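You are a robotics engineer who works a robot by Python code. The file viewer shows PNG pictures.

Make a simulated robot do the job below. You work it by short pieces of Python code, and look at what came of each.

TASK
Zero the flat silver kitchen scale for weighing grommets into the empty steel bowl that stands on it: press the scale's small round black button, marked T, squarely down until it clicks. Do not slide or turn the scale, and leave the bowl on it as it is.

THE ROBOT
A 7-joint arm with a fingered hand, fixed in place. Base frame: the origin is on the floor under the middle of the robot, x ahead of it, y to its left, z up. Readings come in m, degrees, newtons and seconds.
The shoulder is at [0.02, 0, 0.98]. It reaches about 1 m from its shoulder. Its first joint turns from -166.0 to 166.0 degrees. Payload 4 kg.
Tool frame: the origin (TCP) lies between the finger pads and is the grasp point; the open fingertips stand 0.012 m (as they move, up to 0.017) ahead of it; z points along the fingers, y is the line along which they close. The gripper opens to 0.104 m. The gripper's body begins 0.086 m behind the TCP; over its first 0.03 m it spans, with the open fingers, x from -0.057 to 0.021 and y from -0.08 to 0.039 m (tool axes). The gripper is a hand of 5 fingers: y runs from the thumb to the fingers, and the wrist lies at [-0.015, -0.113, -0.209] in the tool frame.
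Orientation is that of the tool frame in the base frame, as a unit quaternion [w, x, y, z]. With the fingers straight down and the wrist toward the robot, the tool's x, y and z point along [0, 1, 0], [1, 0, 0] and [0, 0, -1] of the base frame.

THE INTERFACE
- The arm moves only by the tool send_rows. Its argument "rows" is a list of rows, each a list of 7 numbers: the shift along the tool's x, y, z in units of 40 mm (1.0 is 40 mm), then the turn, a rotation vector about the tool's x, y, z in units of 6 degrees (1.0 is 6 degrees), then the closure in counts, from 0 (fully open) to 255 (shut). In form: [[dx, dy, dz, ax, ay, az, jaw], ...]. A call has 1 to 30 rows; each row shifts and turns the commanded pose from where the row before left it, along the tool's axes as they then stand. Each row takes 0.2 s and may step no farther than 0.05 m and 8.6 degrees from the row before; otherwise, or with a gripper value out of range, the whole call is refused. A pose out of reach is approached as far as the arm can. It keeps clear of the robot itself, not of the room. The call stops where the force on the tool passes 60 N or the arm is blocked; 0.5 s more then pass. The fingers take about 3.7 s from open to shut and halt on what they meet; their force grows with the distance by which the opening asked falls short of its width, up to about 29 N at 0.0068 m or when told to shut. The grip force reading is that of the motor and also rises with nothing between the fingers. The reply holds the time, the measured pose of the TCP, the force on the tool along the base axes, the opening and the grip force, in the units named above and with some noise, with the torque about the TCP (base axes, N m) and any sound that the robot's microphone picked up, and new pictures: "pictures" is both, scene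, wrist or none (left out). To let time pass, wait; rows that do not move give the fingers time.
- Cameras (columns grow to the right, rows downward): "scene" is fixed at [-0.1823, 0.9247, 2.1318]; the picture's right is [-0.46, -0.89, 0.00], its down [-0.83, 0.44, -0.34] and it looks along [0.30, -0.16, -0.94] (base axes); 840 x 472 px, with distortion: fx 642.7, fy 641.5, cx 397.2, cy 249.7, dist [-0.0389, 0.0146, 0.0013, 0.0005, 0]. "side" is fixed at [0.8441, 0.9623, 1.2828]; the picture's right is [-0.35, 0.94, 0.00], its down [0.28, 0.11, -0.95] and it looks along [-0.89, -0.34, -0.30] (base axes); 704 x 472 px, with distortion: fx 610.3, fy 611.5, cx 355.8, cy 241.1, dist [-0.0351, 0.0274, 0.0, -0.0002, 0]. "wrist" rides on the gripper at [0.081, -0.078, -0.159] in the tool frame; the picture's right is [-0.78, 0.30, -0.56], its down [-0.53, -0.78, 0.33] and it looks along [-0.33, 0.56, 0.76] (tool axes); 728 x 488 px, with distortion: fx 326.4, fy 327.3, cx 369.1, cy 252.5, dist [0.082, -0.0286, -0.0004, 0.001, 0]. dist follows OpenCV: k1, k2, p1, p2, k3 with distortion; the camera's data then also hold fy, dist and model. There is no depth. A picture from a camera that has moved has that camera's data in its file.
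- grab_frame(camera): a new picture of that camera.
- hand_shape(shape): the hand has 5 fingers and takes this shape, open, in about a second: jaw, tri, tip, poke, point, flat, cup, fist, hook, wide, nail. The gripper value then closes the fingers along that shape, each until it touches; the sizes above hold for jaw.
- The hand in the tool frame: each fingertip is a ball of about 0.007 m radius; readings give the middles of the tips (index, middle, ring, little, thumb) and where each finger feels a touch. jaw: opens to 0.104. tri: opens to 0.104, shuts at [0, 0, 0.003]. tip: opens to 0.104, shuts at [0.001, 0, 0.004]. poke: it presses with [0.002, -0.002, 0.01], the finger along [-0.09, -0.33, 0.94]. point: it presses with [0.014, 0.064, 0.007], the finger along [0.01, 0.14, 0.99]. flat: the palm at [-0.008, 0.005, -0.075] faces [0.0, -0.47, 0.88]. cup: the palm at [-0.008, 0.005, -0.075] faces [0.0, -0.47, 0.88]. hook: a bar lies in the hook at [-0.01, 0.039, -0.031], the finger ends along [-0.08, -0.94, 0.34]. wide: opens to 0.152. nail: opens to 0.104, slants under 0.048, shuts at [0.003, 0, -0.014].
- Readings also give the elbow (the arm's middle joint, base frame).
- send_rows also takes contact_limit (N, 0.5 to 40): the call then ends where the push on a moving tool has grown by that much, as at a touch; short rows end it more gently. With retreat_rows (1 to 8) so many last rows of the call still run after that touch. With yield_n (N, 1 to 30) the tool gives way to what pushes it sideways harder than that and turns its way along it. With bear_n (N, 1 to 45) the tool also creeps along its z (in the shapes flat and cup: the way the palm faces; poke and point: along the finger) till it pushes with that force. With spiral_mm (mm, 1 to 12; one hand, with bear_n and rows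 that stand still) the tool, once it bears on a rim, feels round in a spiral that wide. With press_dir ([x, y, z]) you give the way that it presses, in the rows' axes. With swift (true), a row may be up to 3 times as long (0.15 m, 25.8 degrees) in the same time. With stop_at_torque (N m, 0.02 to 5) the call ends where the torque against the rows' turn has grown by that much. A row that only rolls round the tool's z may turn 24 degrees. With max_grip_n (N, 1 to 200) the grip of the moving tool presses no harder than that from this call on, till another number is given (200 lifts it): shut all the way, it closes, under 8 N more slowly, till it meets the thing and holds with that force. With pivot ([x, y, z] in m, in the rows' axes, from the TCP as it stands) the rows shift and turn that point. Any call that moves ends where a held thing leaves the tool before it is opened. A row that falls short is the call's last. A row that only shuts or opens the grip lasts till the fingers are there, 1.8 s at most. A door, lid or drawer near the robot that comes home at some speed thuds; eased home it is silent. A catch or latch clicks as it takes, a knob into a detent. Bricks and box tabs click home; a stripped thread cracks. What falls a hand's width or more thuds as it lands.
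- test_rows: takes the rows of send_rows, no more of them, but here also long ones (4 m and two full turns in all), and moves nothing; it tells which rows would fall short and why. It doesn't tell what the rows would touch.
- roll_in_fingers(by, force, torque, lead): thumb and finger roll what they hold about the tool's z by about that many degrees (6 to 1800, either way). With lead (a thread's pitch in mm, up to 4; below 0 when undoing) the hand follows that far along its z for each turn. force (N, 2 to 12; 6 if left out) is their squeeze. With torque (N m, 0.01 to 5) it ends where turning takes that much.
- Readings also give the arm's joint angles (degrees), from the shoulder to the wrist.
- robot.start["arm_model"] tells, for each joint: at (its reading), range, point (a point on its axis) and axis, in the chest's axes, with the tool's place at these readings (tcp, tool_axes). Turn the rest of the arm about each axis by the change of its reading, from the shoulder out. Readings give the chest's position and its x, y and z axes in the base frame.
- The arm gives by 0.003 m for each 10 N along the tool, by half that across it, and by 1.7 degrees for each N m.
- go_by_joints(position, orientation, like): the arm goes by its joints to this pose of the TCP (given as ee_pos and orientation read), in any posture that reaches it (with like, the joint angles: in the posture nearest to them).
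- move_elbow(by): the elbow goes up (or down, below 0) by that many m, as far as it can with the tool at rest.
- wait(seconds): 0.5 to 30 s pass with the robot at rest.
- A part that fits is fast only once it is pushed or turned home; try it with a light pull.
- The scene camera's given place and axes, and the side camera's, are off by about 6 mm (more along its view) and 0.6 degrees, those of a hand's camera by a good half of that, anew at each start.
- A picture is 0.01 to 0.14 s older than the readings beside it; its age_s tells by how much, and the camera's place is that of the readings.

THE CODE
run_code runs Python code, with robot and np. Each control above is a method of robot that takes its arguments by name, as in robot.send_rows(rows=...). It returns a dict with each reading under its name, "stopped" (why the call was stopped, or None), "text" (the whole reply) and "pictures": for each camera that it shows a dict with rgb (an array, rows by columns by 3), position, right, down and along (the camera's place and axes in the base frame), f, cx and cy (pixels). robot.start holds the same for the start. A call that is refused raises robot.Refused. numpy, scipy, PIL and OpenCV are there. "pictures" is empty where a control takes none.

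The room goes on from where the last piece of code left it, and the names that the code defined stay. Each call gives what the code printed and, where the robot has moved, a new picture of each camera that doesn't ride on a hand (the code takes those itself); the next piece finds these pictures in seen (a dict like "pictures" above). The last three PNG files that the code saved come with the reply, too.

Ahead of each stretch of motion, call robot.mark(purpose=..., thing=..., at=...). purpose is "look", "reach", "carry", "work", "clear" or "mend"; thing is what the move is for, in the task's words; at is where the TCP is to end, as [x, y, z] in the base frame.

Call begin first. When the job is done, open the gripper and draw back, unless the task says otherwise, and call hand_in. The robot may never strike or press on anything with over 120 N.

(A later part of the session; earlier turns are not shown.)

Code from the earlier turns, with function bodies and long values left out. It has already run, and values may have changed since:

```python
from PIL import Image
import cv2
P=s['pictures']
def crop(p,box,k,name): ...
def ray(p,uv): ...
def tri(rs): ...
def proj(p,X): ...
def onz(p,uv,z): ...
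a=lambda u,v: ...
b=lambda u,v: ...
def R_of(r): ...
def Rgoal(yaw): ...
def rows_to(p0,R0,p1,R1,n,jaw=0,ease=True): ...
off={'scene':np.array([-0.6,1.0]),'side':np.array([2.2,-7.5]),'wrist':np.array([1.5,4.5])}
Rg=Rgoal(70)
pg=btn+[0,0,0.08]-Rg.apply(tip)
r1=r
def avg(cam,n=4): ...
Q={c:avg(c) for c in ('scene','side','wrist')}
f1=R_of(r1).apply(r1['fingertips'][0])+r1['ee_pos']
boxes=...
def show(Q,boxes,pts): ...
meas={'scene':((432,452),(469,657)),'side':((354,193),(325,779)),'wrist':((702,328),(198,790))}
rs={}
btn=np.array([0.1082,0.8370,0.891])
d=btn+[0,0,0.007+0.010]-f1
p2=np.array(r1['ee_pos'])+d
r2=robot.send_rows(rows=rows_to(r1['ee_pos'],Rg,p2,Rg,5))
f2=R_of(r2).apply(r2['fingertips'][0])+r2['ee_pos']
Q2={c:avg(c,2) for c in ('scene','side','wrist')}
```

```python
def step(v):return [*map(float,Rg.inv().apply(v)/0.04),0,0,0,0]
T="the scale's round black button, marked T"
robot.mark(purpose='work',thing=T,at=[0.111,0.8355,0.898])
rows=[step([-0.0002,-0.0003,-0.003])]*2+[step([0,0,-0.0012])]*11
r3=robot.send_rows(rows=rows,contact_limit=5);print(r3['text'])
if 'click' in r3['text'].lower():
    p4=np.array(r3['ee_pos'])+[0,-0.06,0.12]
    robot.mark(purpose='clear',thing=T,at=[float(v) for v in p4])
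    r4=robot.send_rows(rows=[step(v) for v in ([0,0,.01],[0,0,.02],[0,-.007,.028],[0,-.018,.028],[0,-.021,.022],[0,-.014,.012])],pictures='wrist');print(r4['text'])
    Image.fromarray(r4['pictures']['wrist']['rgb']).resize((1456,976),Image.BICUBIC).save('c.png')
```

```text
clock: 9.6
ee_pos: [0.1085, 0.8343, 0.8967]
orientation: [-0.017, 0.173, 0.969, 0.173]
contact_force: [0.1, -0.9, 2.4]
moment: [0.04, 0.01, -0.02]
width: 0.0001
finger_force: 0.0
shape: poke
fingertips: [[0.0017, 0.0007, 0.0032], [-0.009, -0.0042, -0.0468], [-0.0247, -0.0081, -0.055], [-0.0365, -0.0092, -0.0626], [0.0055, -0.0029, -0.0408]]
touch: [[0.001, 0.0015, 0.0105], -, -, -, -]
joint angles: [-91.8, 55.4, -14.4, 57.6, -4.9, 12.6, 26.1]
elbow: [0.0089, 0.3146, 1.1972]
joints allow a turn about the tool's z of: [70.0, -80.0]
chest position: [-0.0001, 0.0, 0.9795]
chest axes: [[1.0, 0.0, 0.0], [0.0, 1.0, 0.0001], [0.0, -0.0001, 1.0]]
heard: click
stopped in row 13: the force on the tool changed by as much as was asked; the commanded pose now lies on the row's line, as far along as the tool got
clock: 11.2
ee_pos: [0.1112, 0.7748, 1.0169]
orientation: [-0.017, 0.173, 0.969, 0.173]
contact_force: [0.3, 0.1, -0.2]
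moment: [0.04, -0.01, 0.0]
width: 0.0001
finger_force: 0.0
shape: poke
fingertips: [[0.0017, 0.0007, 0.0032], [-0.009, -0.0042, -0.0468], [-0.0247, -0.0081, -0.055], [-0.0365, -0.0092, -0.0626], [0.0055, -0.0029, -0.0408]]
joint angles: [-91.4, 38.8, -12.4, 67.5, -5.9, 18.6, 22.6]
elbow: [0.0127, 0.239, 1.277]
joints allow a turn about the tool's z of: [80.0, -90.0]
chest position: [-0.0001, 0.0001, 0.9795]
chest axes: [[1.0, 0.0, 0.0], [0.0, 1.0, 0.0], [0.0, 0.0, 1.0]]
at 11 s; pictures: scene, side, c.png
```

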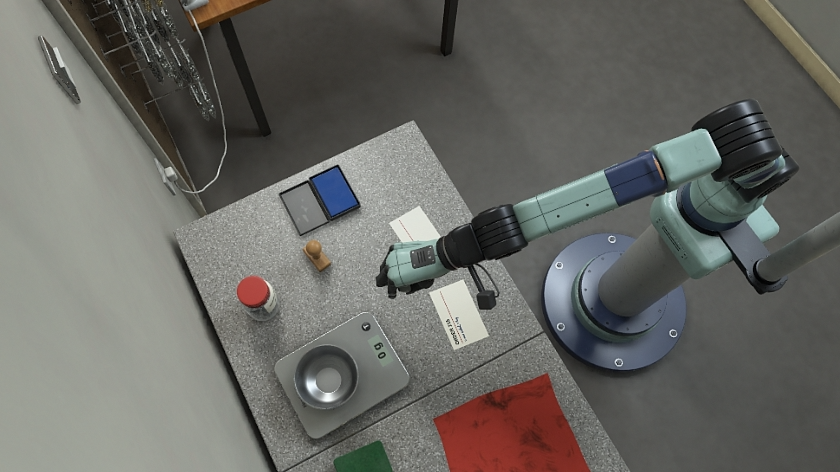

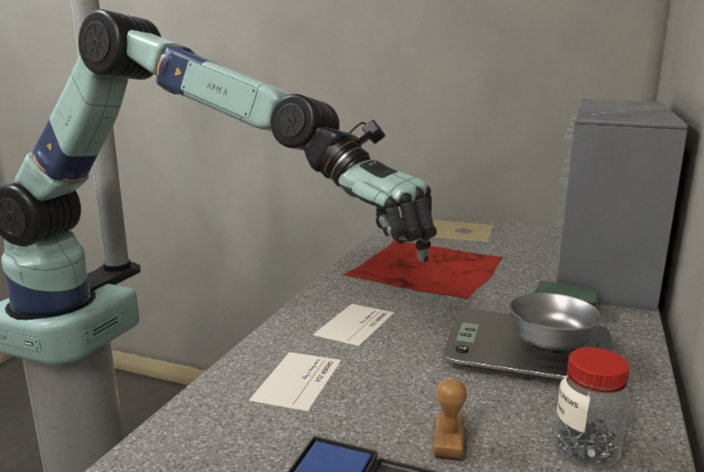

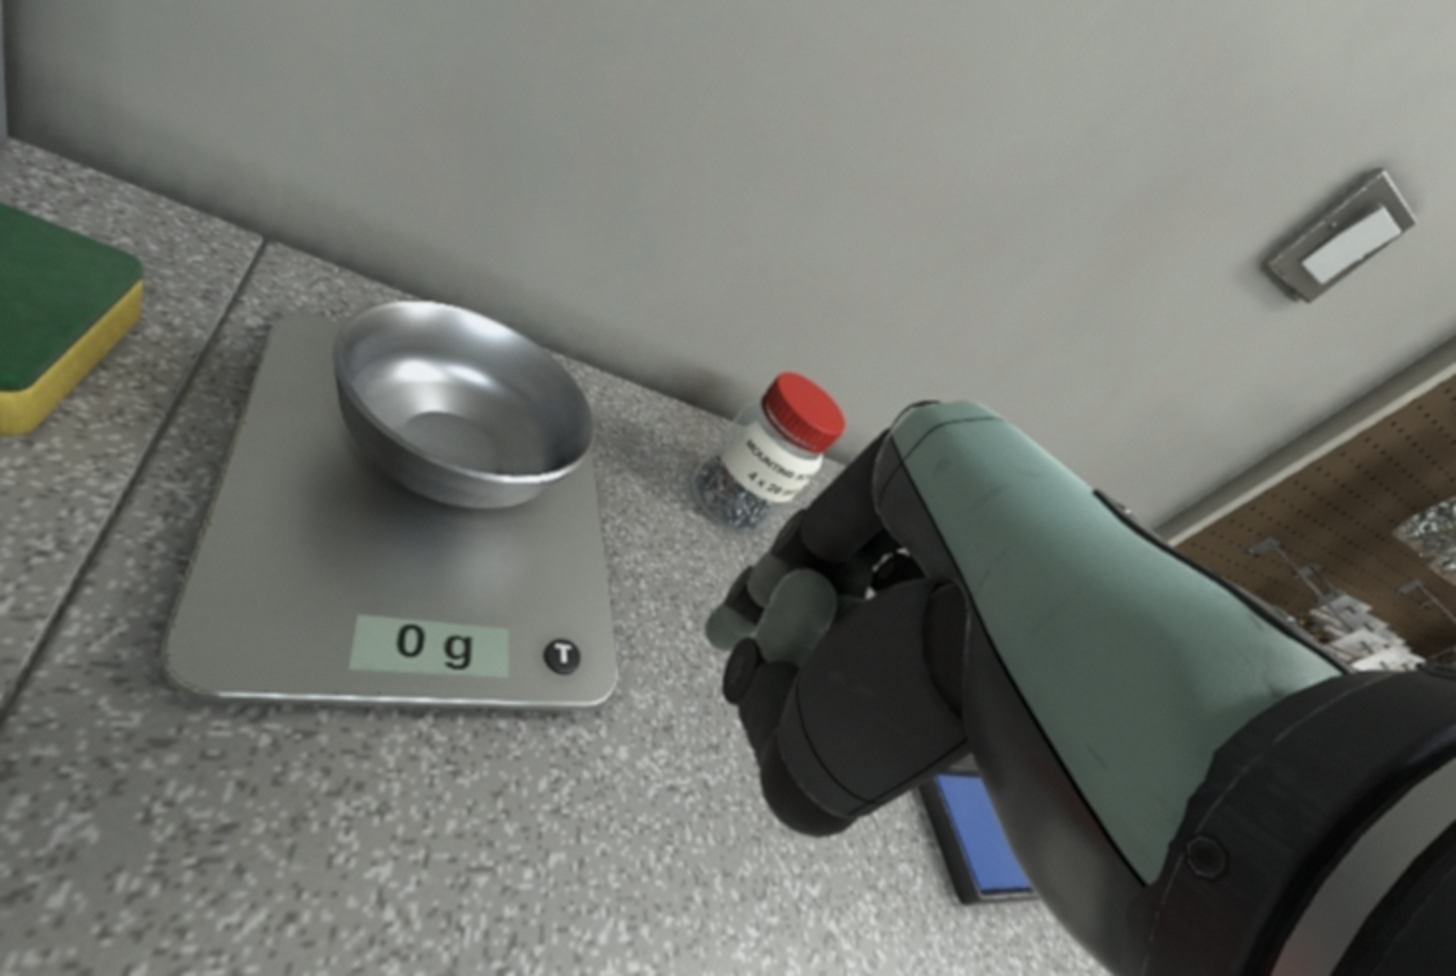

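```python
robot.mark(purpose='clear',thing=T,at=[float(v) for v in r4['ee_pos']])
r5=robot.hand_shape(shape='jaw');print(r5['text'])
E={c:avg(c,2) for c in ('scene','side')}
for cam,box,nm in (('scene',(265,295,425,445),'a.png'),('side',(430,280,630,400),'b.png')):
    A,B=[np.array(Image.fromarray(p[cam]['rgb']).crop(box)) for p in (P,E)]
    D=np.clip(np.abs(A.astype(int)-B)*3,0,255).astype(np.uint8)
    im=Image.fromarray(np.hstack([A,B,D]));im.resize((im.width*3,im.height*3),Image.BICUBIC).save(nm)
```

```text
clock: 12.1
ee_pos: [0.1113, 0.7753, 1.0167]
orientation: [-0.017, 0.173, 0.97, 0.172]
contact_force: [0.2, 0.5, 0.7]
moment: [-0.02, 0.01, 0.01]
width: 0.0967
finger_force: 0.1
shape: jaw
fingertips: [[0.0051, 0.0578, 0.0027], [-0.0108, 0.055, 0.0043], [-0.028, 0.0511, 0.0019], [-0.0437, 0.0484, -0.0146], [-0.0002, -0.0573, 0.0021]]
joint angles: [-91.3, 38.9, -12.3, 67.3, -5.9, 18.7, 22.5]
elbow: [0.0145, 0.2372, 1.2784]
chest position: [-0.0001, 0.0001, 0.9795]
chest axes: [[1.0, 0.0, 0.0], [0.0, 1.0, 0.0], [0.0, 0.0, 1.0]]
at 12 s; pictures: scene, side, a.png, b.png
```

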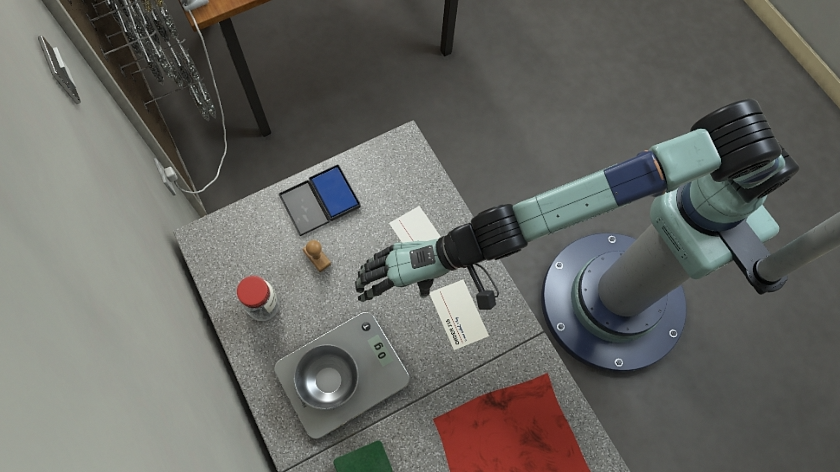

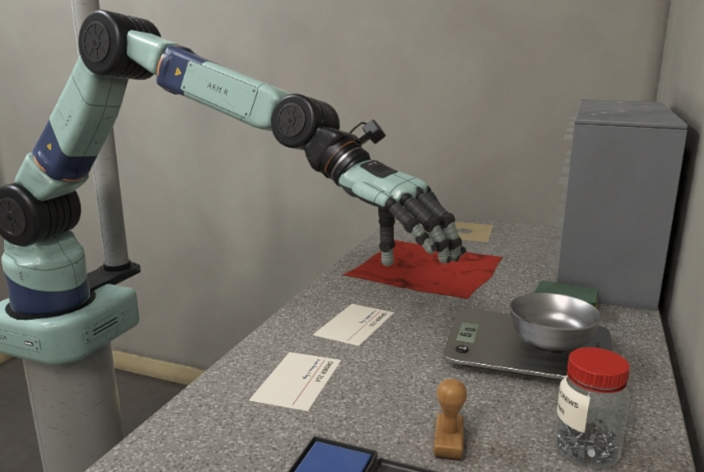

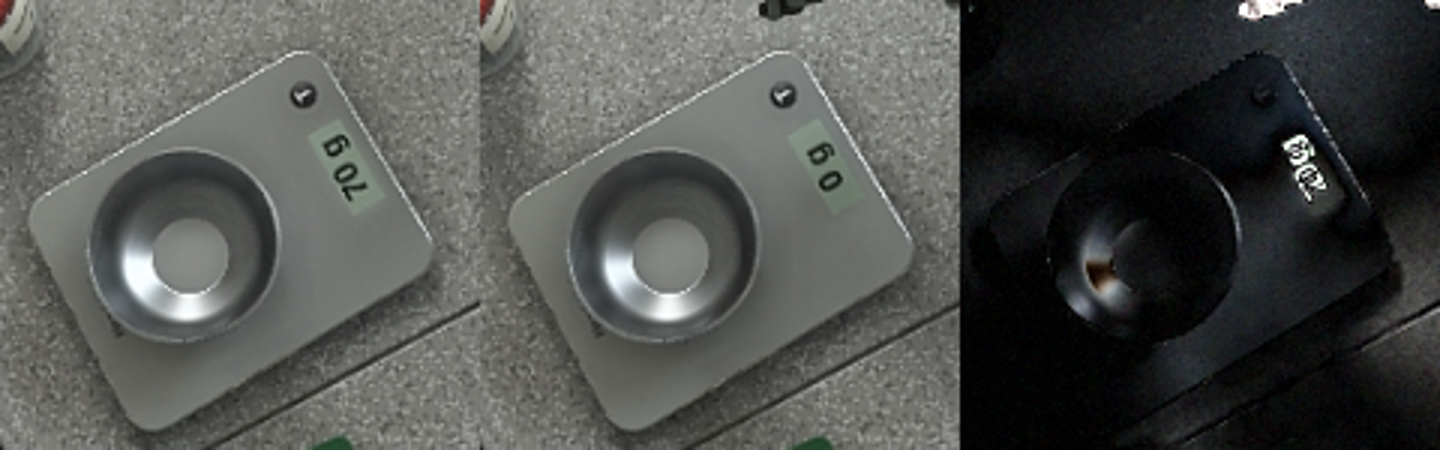

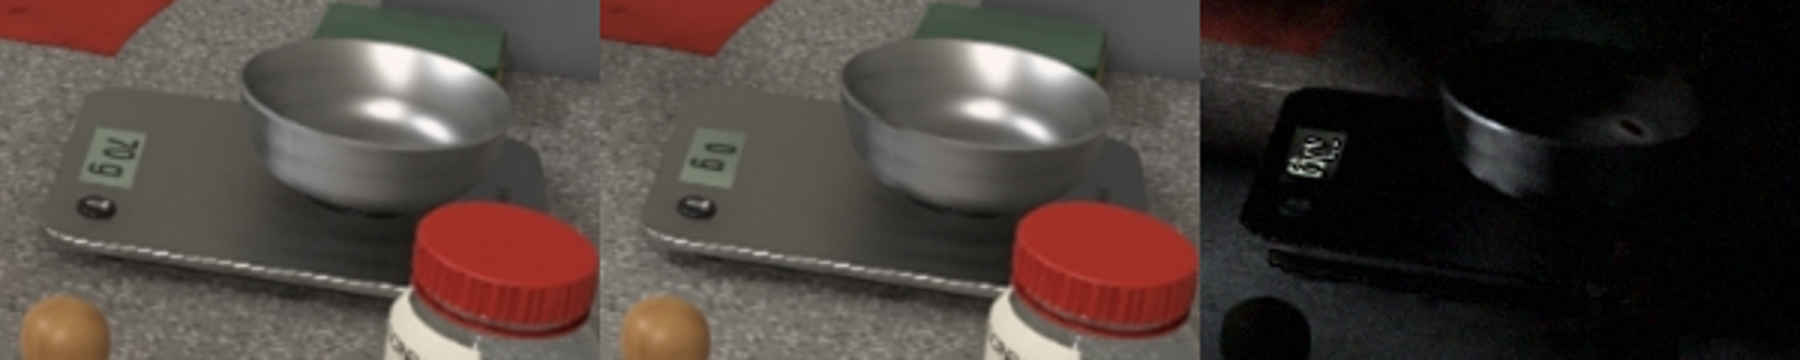

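Request:
hand_in()

```text
Handed in.
```

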